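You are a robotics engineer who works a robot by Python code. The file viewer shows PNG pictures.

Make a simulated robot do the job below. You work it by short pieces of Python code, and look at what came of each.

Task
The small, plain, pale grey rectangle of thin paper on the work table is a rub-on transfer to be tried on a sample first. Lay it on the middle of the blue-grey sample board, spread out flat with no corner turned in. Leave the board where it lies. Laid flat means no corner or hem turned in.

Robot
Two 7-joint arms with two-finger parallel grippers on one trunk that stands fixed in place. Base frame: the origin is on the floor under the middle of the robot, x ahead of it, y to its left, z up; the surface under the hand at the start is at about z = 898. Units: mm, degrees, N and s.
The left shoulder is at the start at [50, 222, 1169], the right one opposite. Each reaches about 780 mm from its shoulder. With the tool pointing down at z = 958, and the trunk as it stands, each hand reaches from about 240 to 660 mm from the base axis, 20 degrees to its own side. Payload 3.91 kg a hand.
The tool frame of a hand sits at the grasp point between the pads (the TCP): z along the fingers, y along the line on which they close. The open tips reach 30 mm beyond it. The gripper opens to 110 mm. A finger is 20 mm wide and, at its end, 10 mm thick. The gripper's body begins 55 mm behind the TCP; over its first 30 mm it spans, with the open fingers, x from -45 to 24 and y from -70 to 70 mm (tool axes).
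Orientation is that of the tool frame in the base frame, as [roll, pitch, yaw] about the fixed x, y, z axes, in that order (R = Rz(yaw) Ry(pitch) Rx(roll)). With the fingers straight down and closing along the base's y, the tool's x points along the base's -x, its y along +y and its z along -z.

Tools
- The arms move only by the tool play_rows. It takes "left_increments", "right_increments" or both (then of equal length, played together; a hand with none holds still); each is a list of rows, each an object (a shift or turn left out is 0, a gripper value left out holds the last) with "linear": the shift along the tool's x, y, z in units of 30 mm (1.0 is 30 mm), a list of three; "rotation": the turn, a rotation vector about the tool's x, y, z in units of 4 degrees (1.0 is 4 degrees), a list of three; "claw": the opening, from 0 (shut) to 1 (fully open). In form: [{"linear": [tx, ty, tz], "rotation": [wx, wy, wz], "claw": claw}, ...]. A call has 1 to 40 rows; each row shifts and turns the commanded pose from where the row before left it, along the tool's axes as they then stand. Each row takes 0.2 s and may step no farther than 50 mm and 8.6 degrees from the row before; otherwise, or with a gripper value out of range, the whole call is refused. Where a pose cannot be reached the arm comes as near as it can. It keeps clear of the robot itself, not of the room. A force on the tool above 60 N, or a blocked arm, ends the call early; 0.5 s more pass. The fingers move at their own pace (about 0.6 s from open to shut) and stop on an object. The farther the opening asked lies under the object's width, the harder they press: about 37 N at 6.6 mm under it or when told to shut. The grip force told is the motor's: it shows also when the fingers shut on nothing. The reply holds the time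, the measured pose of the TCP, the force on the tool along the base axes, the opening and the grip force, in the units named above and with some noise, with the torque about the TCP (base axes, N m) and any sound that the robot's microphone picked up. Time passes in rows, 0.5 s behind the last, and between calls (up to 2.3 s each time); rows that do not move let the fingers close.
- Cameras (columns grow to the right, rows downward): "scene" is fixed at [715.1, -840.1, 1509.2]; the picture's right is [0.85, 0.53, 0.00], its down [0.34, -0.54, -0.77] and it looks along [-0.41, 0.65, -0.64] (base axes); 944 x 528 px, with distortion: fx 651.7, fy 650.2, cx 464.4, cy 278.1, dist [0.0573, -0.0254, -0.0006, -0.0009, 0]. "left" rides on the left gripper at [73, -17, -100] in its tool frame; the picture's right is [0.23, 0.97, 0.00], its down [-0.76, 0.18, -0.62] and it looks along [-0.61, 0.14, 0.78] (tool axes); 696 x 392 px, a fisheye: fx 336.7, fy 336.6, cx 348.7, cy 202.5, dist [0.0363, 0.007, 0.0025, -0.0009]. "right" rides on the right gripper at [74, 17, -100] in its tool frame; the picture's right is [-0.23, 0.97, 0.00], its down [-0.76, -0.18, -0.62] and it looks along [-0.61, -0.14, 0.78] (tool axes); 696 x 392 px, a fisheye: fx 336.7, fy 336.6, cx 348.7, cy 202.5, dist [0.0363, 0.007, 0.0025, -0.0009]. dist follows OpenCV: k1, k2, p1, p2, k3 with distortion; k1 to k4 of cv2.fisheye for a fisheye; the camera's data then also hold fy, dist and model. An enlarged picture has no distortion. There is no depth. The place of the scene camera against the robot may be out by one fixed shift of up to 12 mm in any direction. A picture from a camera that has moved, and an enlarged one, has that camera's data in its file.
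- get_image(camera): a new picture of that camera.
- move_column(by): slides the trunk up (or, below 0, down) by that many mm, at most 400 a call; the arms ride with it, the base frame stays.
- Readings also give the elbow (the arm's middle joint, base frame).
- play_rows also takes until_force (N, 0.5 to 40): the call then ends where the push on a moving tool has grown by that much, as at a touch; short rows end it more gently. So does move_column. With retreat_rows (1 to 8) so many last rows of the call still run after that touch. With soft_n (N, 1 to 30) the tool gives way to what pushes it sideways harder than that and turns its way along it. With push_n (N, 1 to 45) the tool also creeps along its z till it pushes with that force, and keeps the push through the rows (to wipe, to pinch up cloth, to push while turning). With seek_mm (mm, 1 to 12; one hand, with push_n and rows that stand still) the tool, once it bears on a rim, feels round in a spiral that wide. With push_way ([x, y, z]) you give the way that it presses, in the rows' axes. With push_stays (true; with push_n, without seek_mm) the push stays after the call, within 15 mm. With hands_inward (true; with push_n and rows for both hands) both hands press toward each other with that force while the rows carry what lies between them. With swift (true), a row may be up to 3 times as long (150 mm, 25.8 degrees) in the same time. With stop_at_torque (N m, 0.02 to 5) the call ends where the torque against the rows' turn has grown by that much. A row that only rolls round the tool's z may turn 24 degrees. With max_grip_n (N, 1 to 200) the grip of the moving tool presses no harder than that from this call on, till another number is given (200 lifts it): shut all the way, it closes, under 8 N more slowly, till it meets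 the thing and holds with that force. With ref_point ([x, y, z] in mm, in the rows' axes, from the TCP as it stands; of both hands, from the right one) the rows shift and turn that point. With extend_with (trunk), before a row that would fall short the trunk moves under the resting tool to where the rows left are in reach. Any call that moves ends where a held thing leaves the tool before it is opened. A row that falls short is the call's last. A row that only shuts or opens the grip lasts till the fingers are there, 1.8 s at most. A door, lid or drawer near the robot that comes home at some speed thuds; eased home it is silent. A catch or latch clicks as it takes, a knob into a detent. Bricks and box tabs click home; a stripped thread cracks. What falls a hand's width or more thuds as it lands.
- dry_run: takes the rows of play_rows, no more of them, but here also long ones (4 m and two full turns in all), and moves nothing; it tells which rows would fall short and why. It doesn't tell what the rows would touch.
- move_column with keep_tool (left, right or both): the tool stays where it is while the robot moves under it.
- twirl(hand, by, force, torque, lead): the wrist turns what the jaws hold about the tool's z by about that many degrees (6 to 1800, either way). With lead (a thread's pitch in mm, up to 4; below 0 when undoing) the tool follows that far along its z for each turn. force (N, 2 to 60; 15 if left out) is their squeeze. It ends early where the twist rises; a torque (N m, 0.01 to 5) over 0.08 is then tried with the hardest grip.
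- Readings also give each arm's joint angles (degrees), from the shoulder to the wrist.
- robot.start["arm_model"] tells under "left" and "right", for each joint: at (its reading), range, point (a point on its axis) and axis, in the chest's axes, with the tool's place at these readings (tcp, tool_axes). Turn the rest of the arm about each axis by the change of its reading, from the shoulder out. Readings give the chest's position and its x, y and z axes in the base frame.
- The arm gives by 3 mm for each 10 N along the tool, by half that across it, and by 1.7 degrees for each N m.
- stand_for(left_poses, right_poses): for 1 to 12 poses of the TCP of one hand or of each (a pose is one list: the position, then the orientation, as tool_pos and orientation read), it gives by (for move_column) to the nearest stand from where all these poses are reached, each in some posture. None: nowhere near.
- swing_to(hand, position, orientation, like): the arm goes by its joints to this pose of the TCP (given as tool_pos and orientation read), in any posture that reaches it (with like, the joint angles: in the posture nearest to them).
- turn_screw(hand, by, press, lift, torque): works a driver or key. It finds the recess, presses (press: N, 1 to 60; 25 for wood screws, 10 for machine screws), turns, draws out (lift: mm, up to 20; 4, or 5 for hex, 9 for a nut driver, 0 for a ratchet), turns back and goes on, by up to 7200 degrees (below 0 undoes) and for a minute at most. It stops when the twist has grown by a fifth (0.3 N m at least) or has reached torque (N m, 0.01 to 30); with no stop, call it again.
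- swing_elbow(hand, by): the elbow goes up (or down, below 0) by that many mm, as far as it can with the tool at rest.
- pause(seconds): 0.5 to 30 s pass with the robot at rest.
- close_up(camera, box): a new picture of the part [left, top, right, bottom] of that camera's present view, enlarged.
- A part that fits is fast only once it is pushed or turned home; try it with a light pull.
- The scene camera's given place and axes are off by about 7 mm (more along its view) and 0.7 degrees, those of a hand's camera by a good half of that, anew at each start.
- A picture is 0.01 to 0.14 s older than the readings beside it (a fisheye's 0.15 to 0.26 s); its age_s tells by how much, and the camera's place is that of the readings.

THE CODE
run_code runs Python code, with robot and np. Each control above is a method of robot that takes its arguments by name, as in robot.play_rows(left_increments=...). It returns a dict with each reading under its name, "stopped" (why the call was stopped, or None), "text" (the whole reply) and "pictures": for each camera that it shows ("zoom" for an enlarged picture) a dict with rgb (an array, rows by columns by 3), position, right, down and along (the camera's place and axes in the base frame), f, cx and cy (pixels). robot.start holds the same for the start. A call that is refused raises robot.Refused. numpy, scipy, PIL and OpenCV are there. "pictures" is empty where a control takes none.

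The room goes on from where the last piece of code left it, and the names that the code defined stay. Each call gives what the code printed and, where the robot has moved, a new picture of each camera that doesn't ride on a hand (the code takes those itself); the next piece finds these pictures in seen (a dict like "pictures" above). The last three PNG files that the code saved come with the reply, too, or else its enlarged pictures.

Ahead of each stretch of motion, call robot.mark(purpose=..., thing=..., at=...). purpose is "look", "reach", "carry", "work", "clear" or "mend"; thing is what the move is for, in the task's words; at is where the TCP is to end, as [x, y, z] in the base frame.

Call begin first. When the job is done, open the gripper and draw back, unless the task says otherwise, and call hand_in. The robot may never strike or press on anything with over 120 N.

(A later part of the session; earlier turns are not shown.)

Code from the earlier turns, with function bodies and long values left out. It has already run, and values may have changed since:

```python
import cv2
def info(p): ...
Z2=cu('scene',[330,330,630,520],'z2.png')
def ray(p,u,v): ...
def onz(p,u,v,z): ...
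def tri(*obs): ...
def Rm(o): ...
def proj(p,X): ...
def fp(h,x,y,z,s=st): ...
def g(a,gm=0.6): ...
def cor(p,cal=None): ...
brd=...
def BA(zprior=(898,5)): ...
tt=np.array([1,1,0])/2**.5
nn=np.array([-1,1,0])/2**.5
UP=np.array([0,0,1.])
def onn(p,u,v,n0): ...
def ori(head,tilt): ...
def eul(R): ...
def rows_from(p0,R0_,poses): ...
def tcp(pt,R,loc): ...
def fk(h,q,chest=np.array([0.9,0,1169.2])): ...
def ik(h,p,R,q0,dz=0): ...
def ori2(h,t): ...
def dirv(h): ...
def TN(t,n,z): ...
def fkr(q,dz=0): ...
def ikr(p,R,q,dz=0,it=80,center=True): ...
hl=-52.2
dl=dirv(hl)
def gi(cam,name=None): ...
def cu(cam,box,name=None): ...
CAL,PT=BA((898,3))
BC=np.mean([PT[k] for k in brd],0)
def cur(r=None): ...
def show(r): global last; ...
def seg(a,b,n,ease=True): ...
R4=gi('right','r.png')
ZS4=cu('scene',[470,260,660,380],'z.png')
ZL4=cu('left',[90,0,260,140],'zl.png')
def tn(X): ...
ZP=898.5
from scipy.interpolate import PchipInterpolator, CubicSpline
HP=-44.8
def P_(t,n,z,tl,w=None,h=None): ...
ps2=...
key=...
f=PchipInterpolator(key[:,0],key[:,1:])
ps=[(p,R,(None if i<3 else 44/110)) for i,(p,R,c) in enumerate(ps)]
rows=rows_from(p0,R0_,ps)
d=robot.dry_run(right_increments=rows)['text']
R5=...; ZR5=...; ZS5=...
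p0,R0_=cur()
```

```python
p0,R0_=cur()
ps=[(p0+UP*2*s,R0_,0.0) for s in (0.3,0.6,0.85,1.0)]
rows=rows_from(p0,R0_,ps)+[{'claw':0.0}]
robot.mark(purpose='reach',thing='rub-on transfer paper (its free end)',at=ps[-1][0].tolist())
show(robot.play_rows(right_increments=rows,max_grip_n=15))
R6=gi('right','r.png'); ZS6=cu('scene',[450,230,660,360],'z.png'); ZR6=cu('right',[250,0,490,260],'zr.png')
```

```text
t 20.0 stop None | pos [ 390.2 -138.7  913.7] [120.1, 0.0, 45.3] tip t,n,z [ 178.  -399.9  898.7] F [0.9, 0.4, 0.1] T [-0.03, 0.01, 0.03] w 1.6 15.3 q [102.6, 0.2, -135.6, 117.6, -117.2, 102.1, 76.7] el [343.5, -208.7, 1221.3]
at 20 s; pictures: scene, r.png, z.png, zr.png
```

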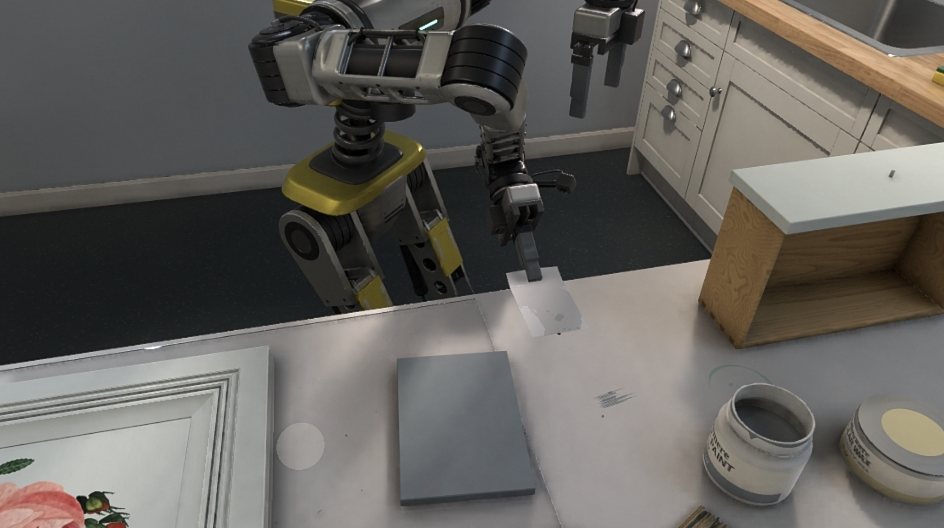

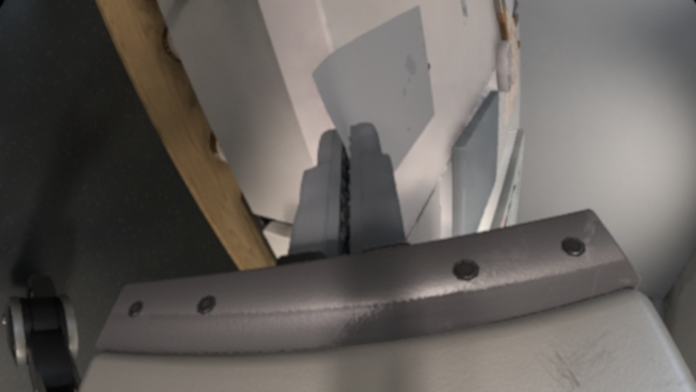

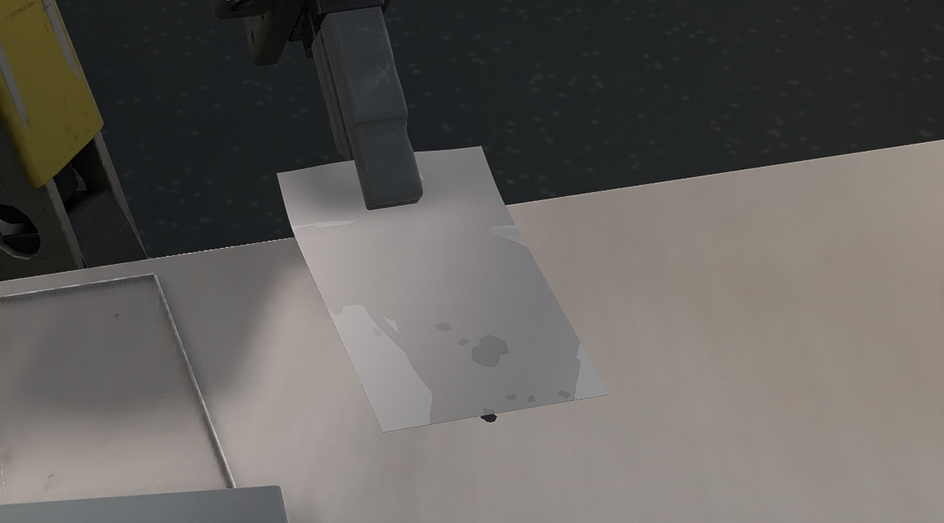

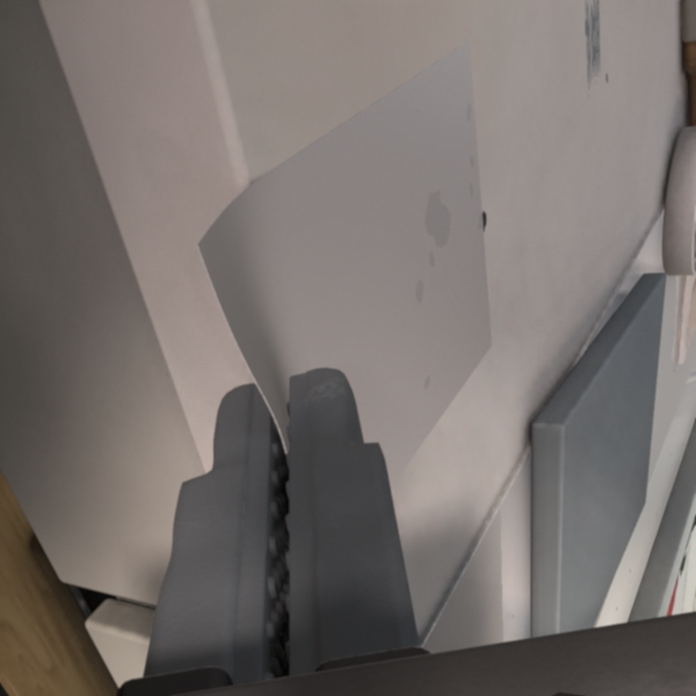

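```python
key=np.array([[0,178,-399.9,898.7,30],[2,177.5,-401,913,30],[6,165,-416,965,28],[10,135,-442,992,26]])
f=PchipInterpolator(key[:,0],key[:,1:])
ps=[P_(*f(i)) for i in range(1,11)]
p0,R0_=cur(); rows=rows_from(p0,R0_,ps)
d=robot.dry_run(right_increments=rows)['text']; print(d)
pend=tcp(BC-dl*45+UP*10,ori2(hl,35),[0,0,30])
if d.startswith('every'):
    robot.mark(purpose='carry',thing='rub-on transfer paper',at=pend.tolist())
    show(robot.play_rows(right_increments=rows))
    R7=gi('right','r.png'); ZS7=cu('scene',[380,170,660,380],'z.png'); ZR7=cu('right',[200,0,520,260],'zr.png')
```

```text
every row is in reach
t 22.4 stop None | pos [ 386.1 -198.4 1005.9] [116.2, 0.1, 45.3] tip t,n,z [ 132.8 -440.2  992.7] F [0.2, -0.2, -0.7] T [-0.03, 0.02, 0.01] w 1.6 14.8 q [118.5, 12.9, -134.4, 132.9, -115.8, 104.8, 71.5] el [315.7, -275.1, 1293.4]
at 23 s; pictures: scene, r.png, z.png, zr.png
```

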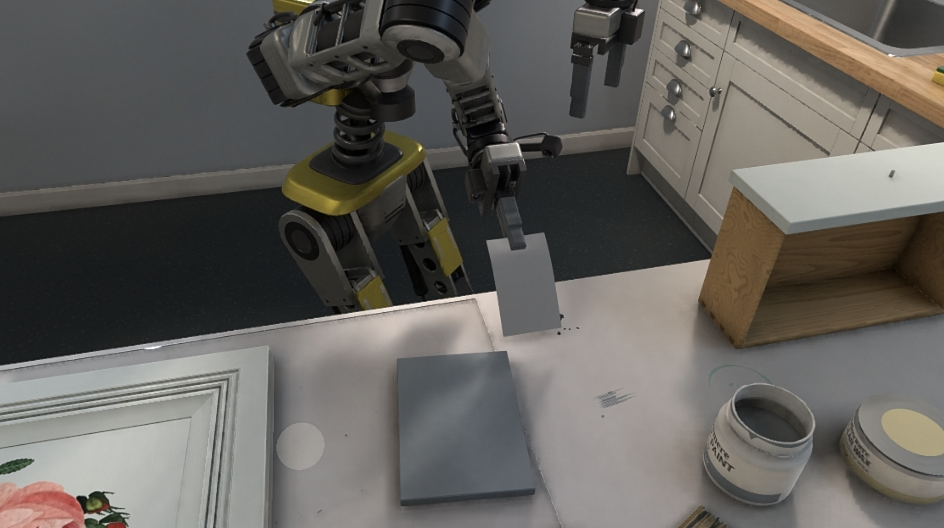

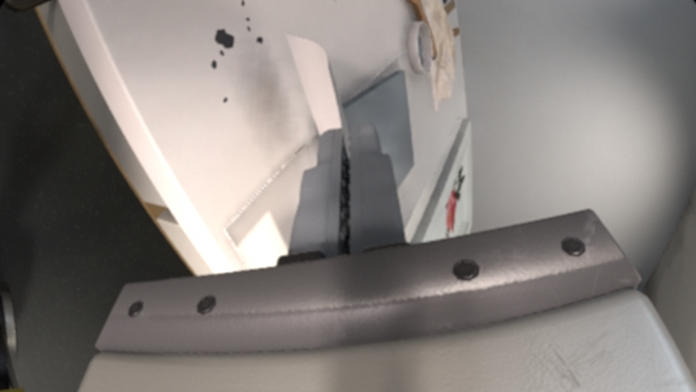

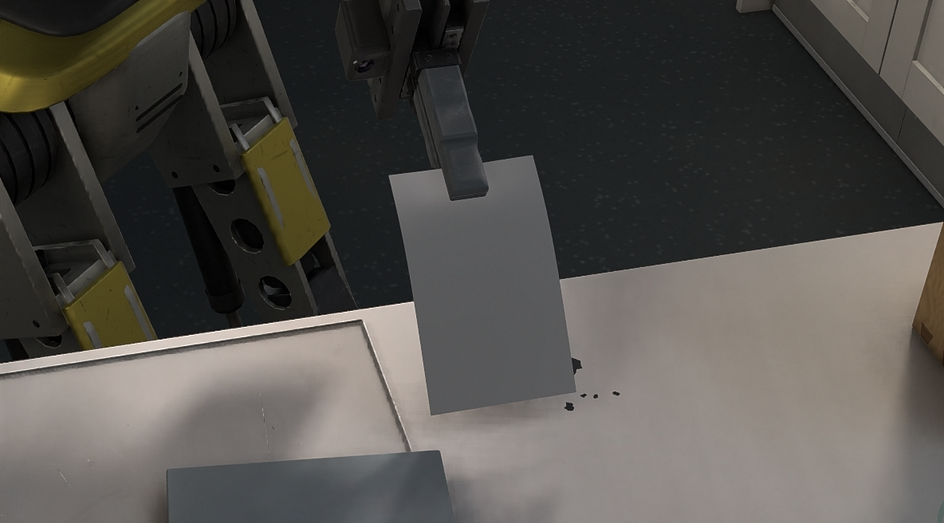

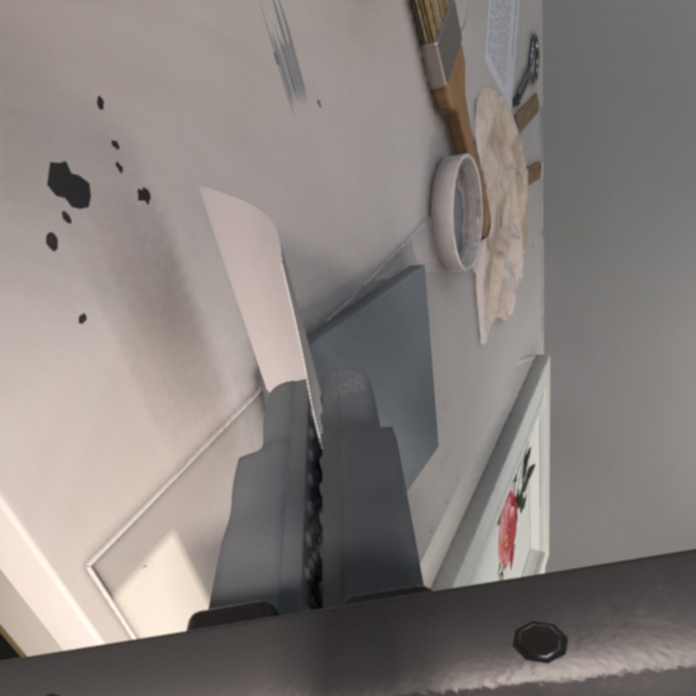

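```python
X,e=tri((cor(ZR7),199,185),(cor(ZS7),576,392)); print('far +t corner',tn(X),e)
print('far -t',tn(onz(cor(ZS7),431,415,X[2])))
X2,e=tri((cor(ZR7),281,254),(cor(ZS7),533,155)); print('near +t corner',tn(X2),e)
print('near -t',tn(onz(cor(ZS7),389,176,X2[2])))
p0,R0_=cur(); print('tool',R0_.T@(X-p0),R0_.T@(X2-p0))
print([proj(cor(ZS7),p0+R0_@q) for q in [(10,1,30),(-10,1,30)]])
print({k:proj(cor(ZR7),PT[k]) for k in brd},{k:proj(cor(ZR6),PT[k]) for k in brd})
print('b3',tri((cor(ZR7),424,266),(cor(Z2),623,436),(cor(ZR6),665,274)),'b4',tri((cor(ZR7),438,446),(cor(Z2),253,468),(cor(ZR6),646,502)),'b2',tri((cor(Z2),547,58),(cor(ZR6),562,426)))
print('b2 bottom',tri((cor(Z2),547,58),(cor(ZR6),532,425)))
```

```text
far +t corner [ 174.9 -520.   915. ] [1.2, 1.2]
far -t [  96.4 -520.1  915. ]
near +t corner [ 176.6 -424.5 1002.7] [0.4, 0.4]
near -t [  95.5 -426.1 1002.7]
tool [ 41.8 -34.3 136. ] [43.9  2.3 11.7]
[array([481.3, 194. ]), array([445.3, 199. ])]
{'b1': array([325.2, 599.2]), 'b2': array([274.5, 362.7]), 'b3': array([422.5, 257.4]), 'b4': array([436.7, 440.6])} {'b1': array([552.2, 708.3]), 'b2': array([560.2, 417.4]), 'b3': array([665.8, 262.2]), 'b4': array([644.2, 495. ])}
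b3 (array([ 568.5, -473.9,  909.1]), [1.7, 3.8, 2.1]) b4 (array([ 458.6, -558.3,  909.4]), [1.5, 3.0, 1.6]) b2 (array([ 448.5, -314.5,  909.2]), [1.7, 1.7])
b2 bottom (array([ 445.6, -307.2,  901. ]), [0.9, 0.9])
at 23 s; pictures: none, as the robot has not moved
```

```python
BC2=np.array([453.,-437.,910.]); hl=-52.2; dl=dirv(hl); ll=dirv(hl+90)
def B_(s,l,h,tl,hd=hl,w=None):
    R=ori2(hd,tl); return (tcp(BC2+dl*s+ll*l+UP*h,R,[0,0,30]),R,None if w is None else w/110)
def sl(X): d=X-BC2; return np.array([d@dl,d@ll,d[2]])
p0,R0_=cur(); a=sl(p0+R0_[:,2]*30); print(a)
key=np.array([[0,*a,26,-44.7],[3,-172,92,102,26,-46],[9,-55,16,103,26,-51],[13,-9,0,90,26,hl],[15,-11,0,76,26,hl],[17,-26,0,58,27,hl],[19,-36,0,39,30,hl],[21,-41.5,0,22,33,hl],[24,-43.5,0,12,35,hl]])
f=PchipInterpolator(np.r_[-1,key[:,0],25],np.vstack([key[0,1:],key[:,1:],key[-1,1:]]))
ps=[B_(*f(i)) for i in range(1,25)]
rows=rows_from(p0,R0_,ps); print(max(np.linalg.norm(r_['linear']) for r_ in rows)*30)
d=robot.dry_run(right_increments=rows)['text']; print(d)
if d.startswith('every'):
    robot.mark(purpose='carry',thing='rub-on transfer paper',at=ps[-1][0].tolist())
    show(robot.play_rows(right_increments=rows))
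    p0,R0_=cur(); print(sl(p0+R0_[:,2]*30))
    R8=gi('right','r.png'); ZS8=cu('scene',[330,330,630,520],'z.png'); ZR8=cu('right',[200,0,520,260],'zr.png')
```

```text
[-202.8   96.9   82.7]
27.48086329019461
every row is in reach
t 27.7 stop None | pos [ 412.9 -383.4  940.3] [124.9, 0.4, 37.5] tip t,n,z [  17.5 -587.4  923.1] F [0.1, 0.1, 0.4] T [-0.02, 0.01, 0.0] w 1.6 15.1 q [100.5, 63.8, -129.8, 127.2, -152.3, 95.1, 37.4] el [192.3, -484.5, 1182.7]
[-42.3   0.9  13.1]
at 28 s; pictures: scene, r.png, z.png, zr.png
```

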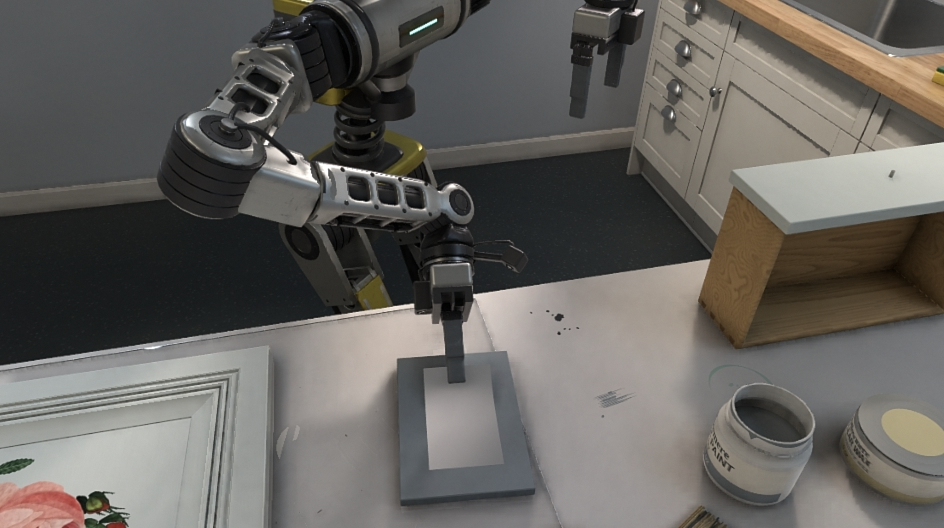

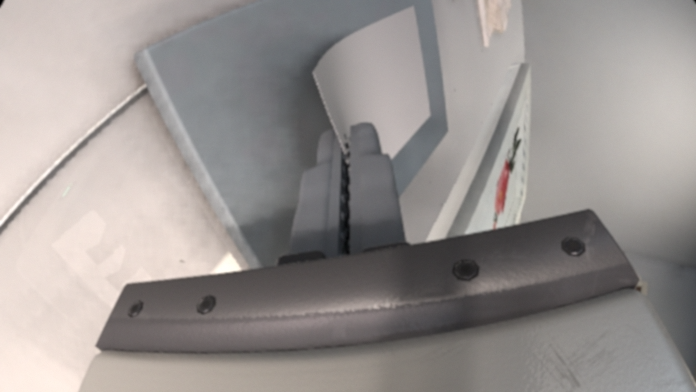

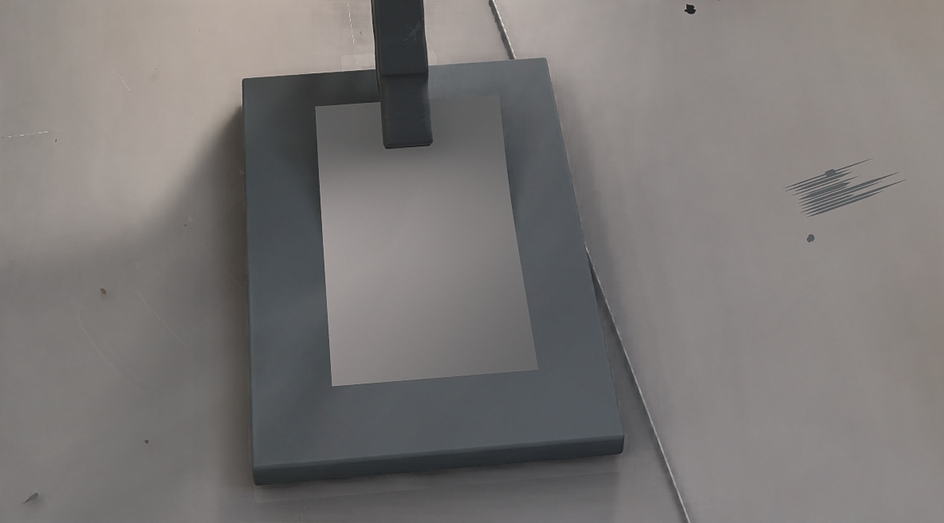

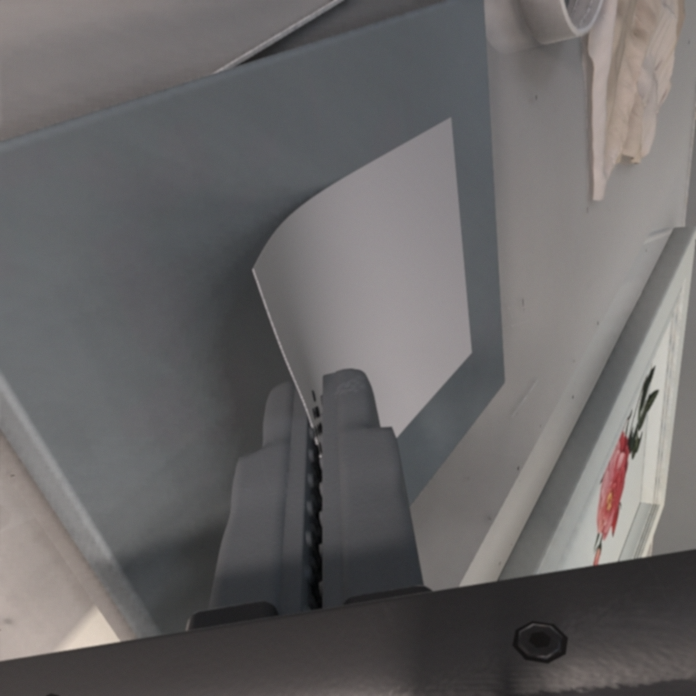

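```python
Hm=cv2.getPerspectiveTransform(np.float32([(243,79),(547,58),(623,436),(253,468)]),np.float32([(-100,-70),(-100,70),(100,70),(100,-70)]))
def ob(*pts): return cv2.perspectiveTransform(np.float32([pts]),Hm)[0]
print(ob((332,386),(538,369)))
print('far corner',tri((cor(ZR8),451,118),(cor(ZS8),538,369)),tri((cor(ZR8),471,352),(cor(ZS8),332,386)))
for z in (908,910,912): print(z,sl(onz(cor(ZR8),451,118,z)),sl(onz(cor(ZR8),471,352,z)),sl(onz(cor(R8),147,49,z)))
```

```text
[[ 67.2 -38.7]
 [ 67.2  42.1]]
far corner (array([ 527.9, -464.1,  908.2]), [2.2, 2.2]) (array([ 464.1, -512.8,  908.2]), [1.8, 1.8])
908 [67.3 40.3 -2. ] [ 67.5 -40.   -2. ] [-98.5  70.2  -2. ]
910 [63.2 40.9  0. ] [ 63.4 -37.7   0. ] [-99.3  70.3   0. ]
912 [59.1 41.6  2. ] [ 59.3 -35.5   2. ] [-100.1   70.3    2. ]
at 28 s; pictures: none, as the robot has not moved
```

```python
p0,R0_=cur(); a=sl(p0+R0_[:,2]*30)
key=np.array([[0,*a,35],[2,-42.8,0.2,16.5,35],[5,-44,0,17,35],[11,-70,0,17.5,38],[14,-88,0,40,42],[19,-110,0,130,55]])
f=PchipInterpolator(np.r_[-1,key[:,0],20],np.vstack([key[0,1:],key[:,1:],key[-1,1:]]))
ps=[B_(*f(i),w=(None if i<3 else 14)) for i in range(1,20)]
rows=rows_from(p0,R0_,ps)
d=robot.dry_run(right_increments=rows)['text']; print(d)
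if d.startswith('every'):
    robot.mark(purpose='clear',thing='rub-on transfer paper',at=ps[-1][0].tolist())
    r=robot.play_rows(right_increments=rows); show(r); print(r['text'][-300:])
    R9=gi('right','r.png'); ZS9=cu('scene',[330,330,630,520],'z.png'); ZR9=cu('right',[230,20,470,200],'zr.png')
```

```text
every row is in reach
t 32.0 stop None | pos [ 375.1 -334.9 1065.7] [144.6, -0.4, 38.0] tip t,n,z [  26.5 -519.3 1041.2] F [0.0, -0.3, 0.2] T [0.03, -0.02, 0.01] w 13.7 0.0 q [120.9, 70.0, -111.3, 134.5, -110.0, 102.3, 21.3] el [155.2, -495.9, 1220.7]
les: [120.9, 70.0, -111.3, 134.5, -110.0, 102.3, 21.3]
right_elbow: [155.2, -495.9, 1220.7]
right joints allow a turn about the tool's z of: [150.0, -190.0]
trunk travel left (down, up): [-410.0, 72.0]
chest position: [0.5, 0.5, 1168.4]
chest axes: [[1.0, 0.0, 0.0], [0.0, 1.0, 0.0], [0.0, 0.0, 1.0]]
at 32 s; pictures: scene, r.png, z.png, zr.png
```

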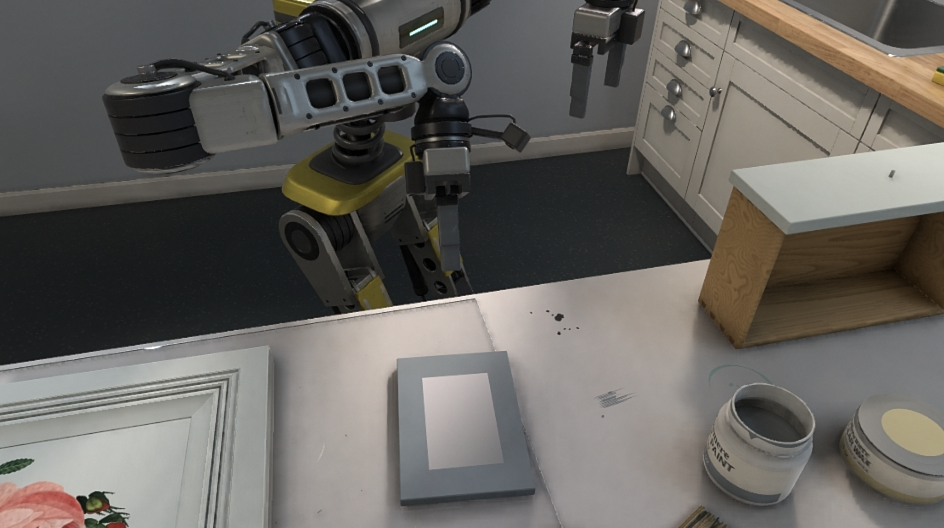

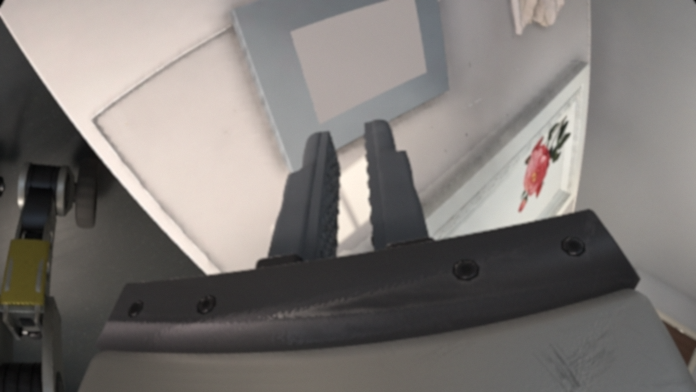

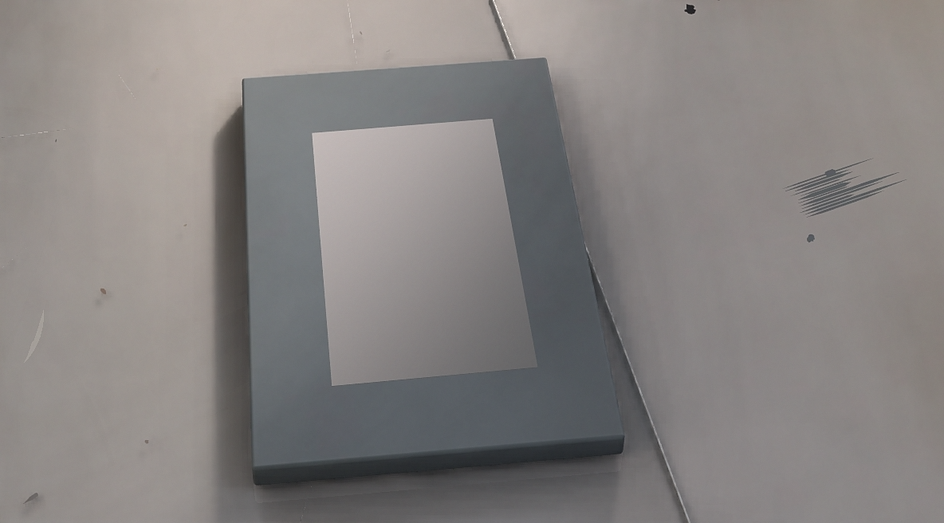

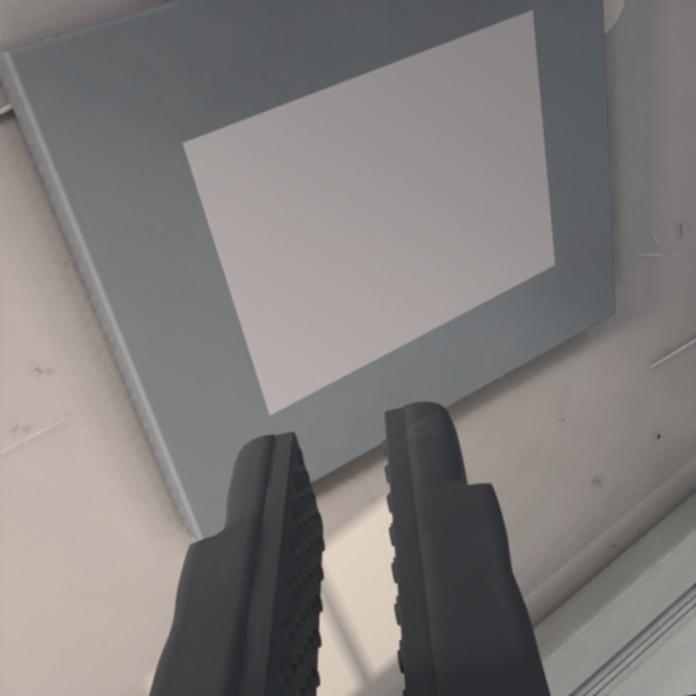

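```python
c=ob((312,133),(492,119),(537,367),(332,385)); print(c,c.mean(0),[np.linalg.norm(c[i]-c[(i+1)%4]) for i in range(4)])
p0,R0_=cur(); ps=seg((p0,R0_),(p0+UP*35,R0_,1.0),4); rows=rows_from(p0,R0_,ps)
d=robot.dry_run(right_increments=rows)['text']; print(d)
if d.startswith('every'):
    robot.mark(purpose='clear',thing='rub-on transfer paper',at=ps[-1][0].tolist())
    show(robot.play_rows(right_increments=rows))
    z=cu('scene',[330,330,630,520],'z.png')
```

```text
[[-64.3 -40.2]
 [-64.9  40.1]
 [ 66.3  41.8]
 [ 66.7 -38.7]] [1.  0.8] [np.float32(80.33441), np.float32(131.17331), np.float32(80.46696), np.float32(130.96729)]
every row is in reach
t 33.2 stop None | pos [ 373.3 -335.7 1098.4] [144.8, -0.4, 38.1] tip t,n,z [  24.7 -518.5 1073.9] F [0.4, -0.1, 0.8] T [-0.01, 0.0, 0.0] w 110.1 0.0 q [124.3, 69.7, -107.3, 132.9, -104.8, 105.8, 18.2] el [151.4, -494.1, 1230.7]
at 33 s; pictures: scene, z.png
```

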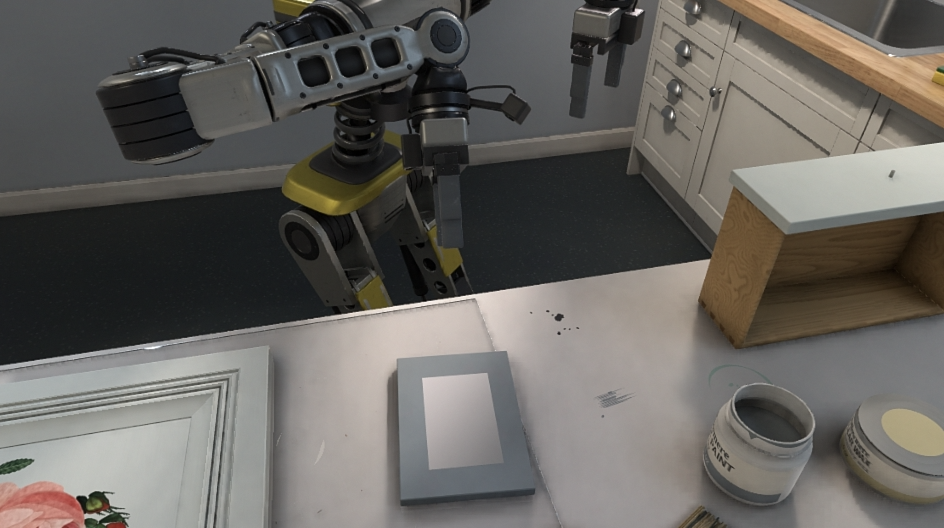

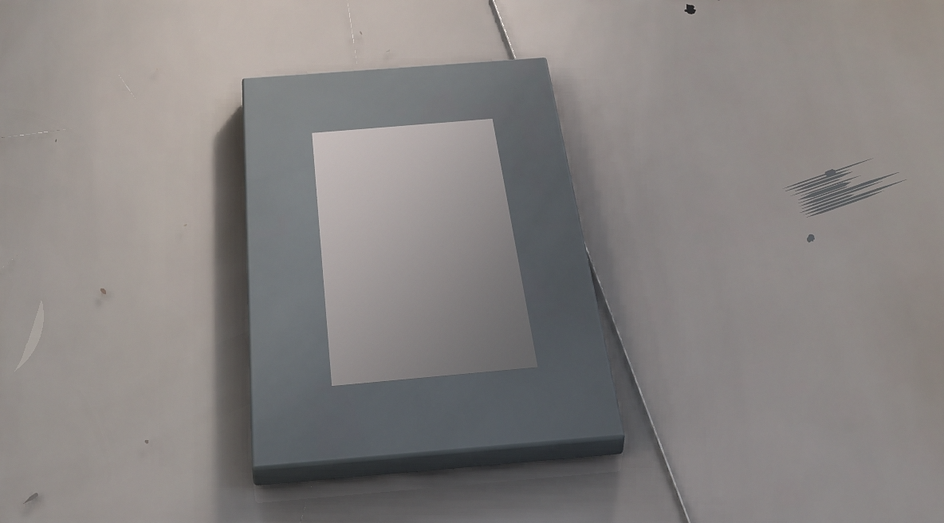

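Request:
hand_in()

```text
Handed in.
```

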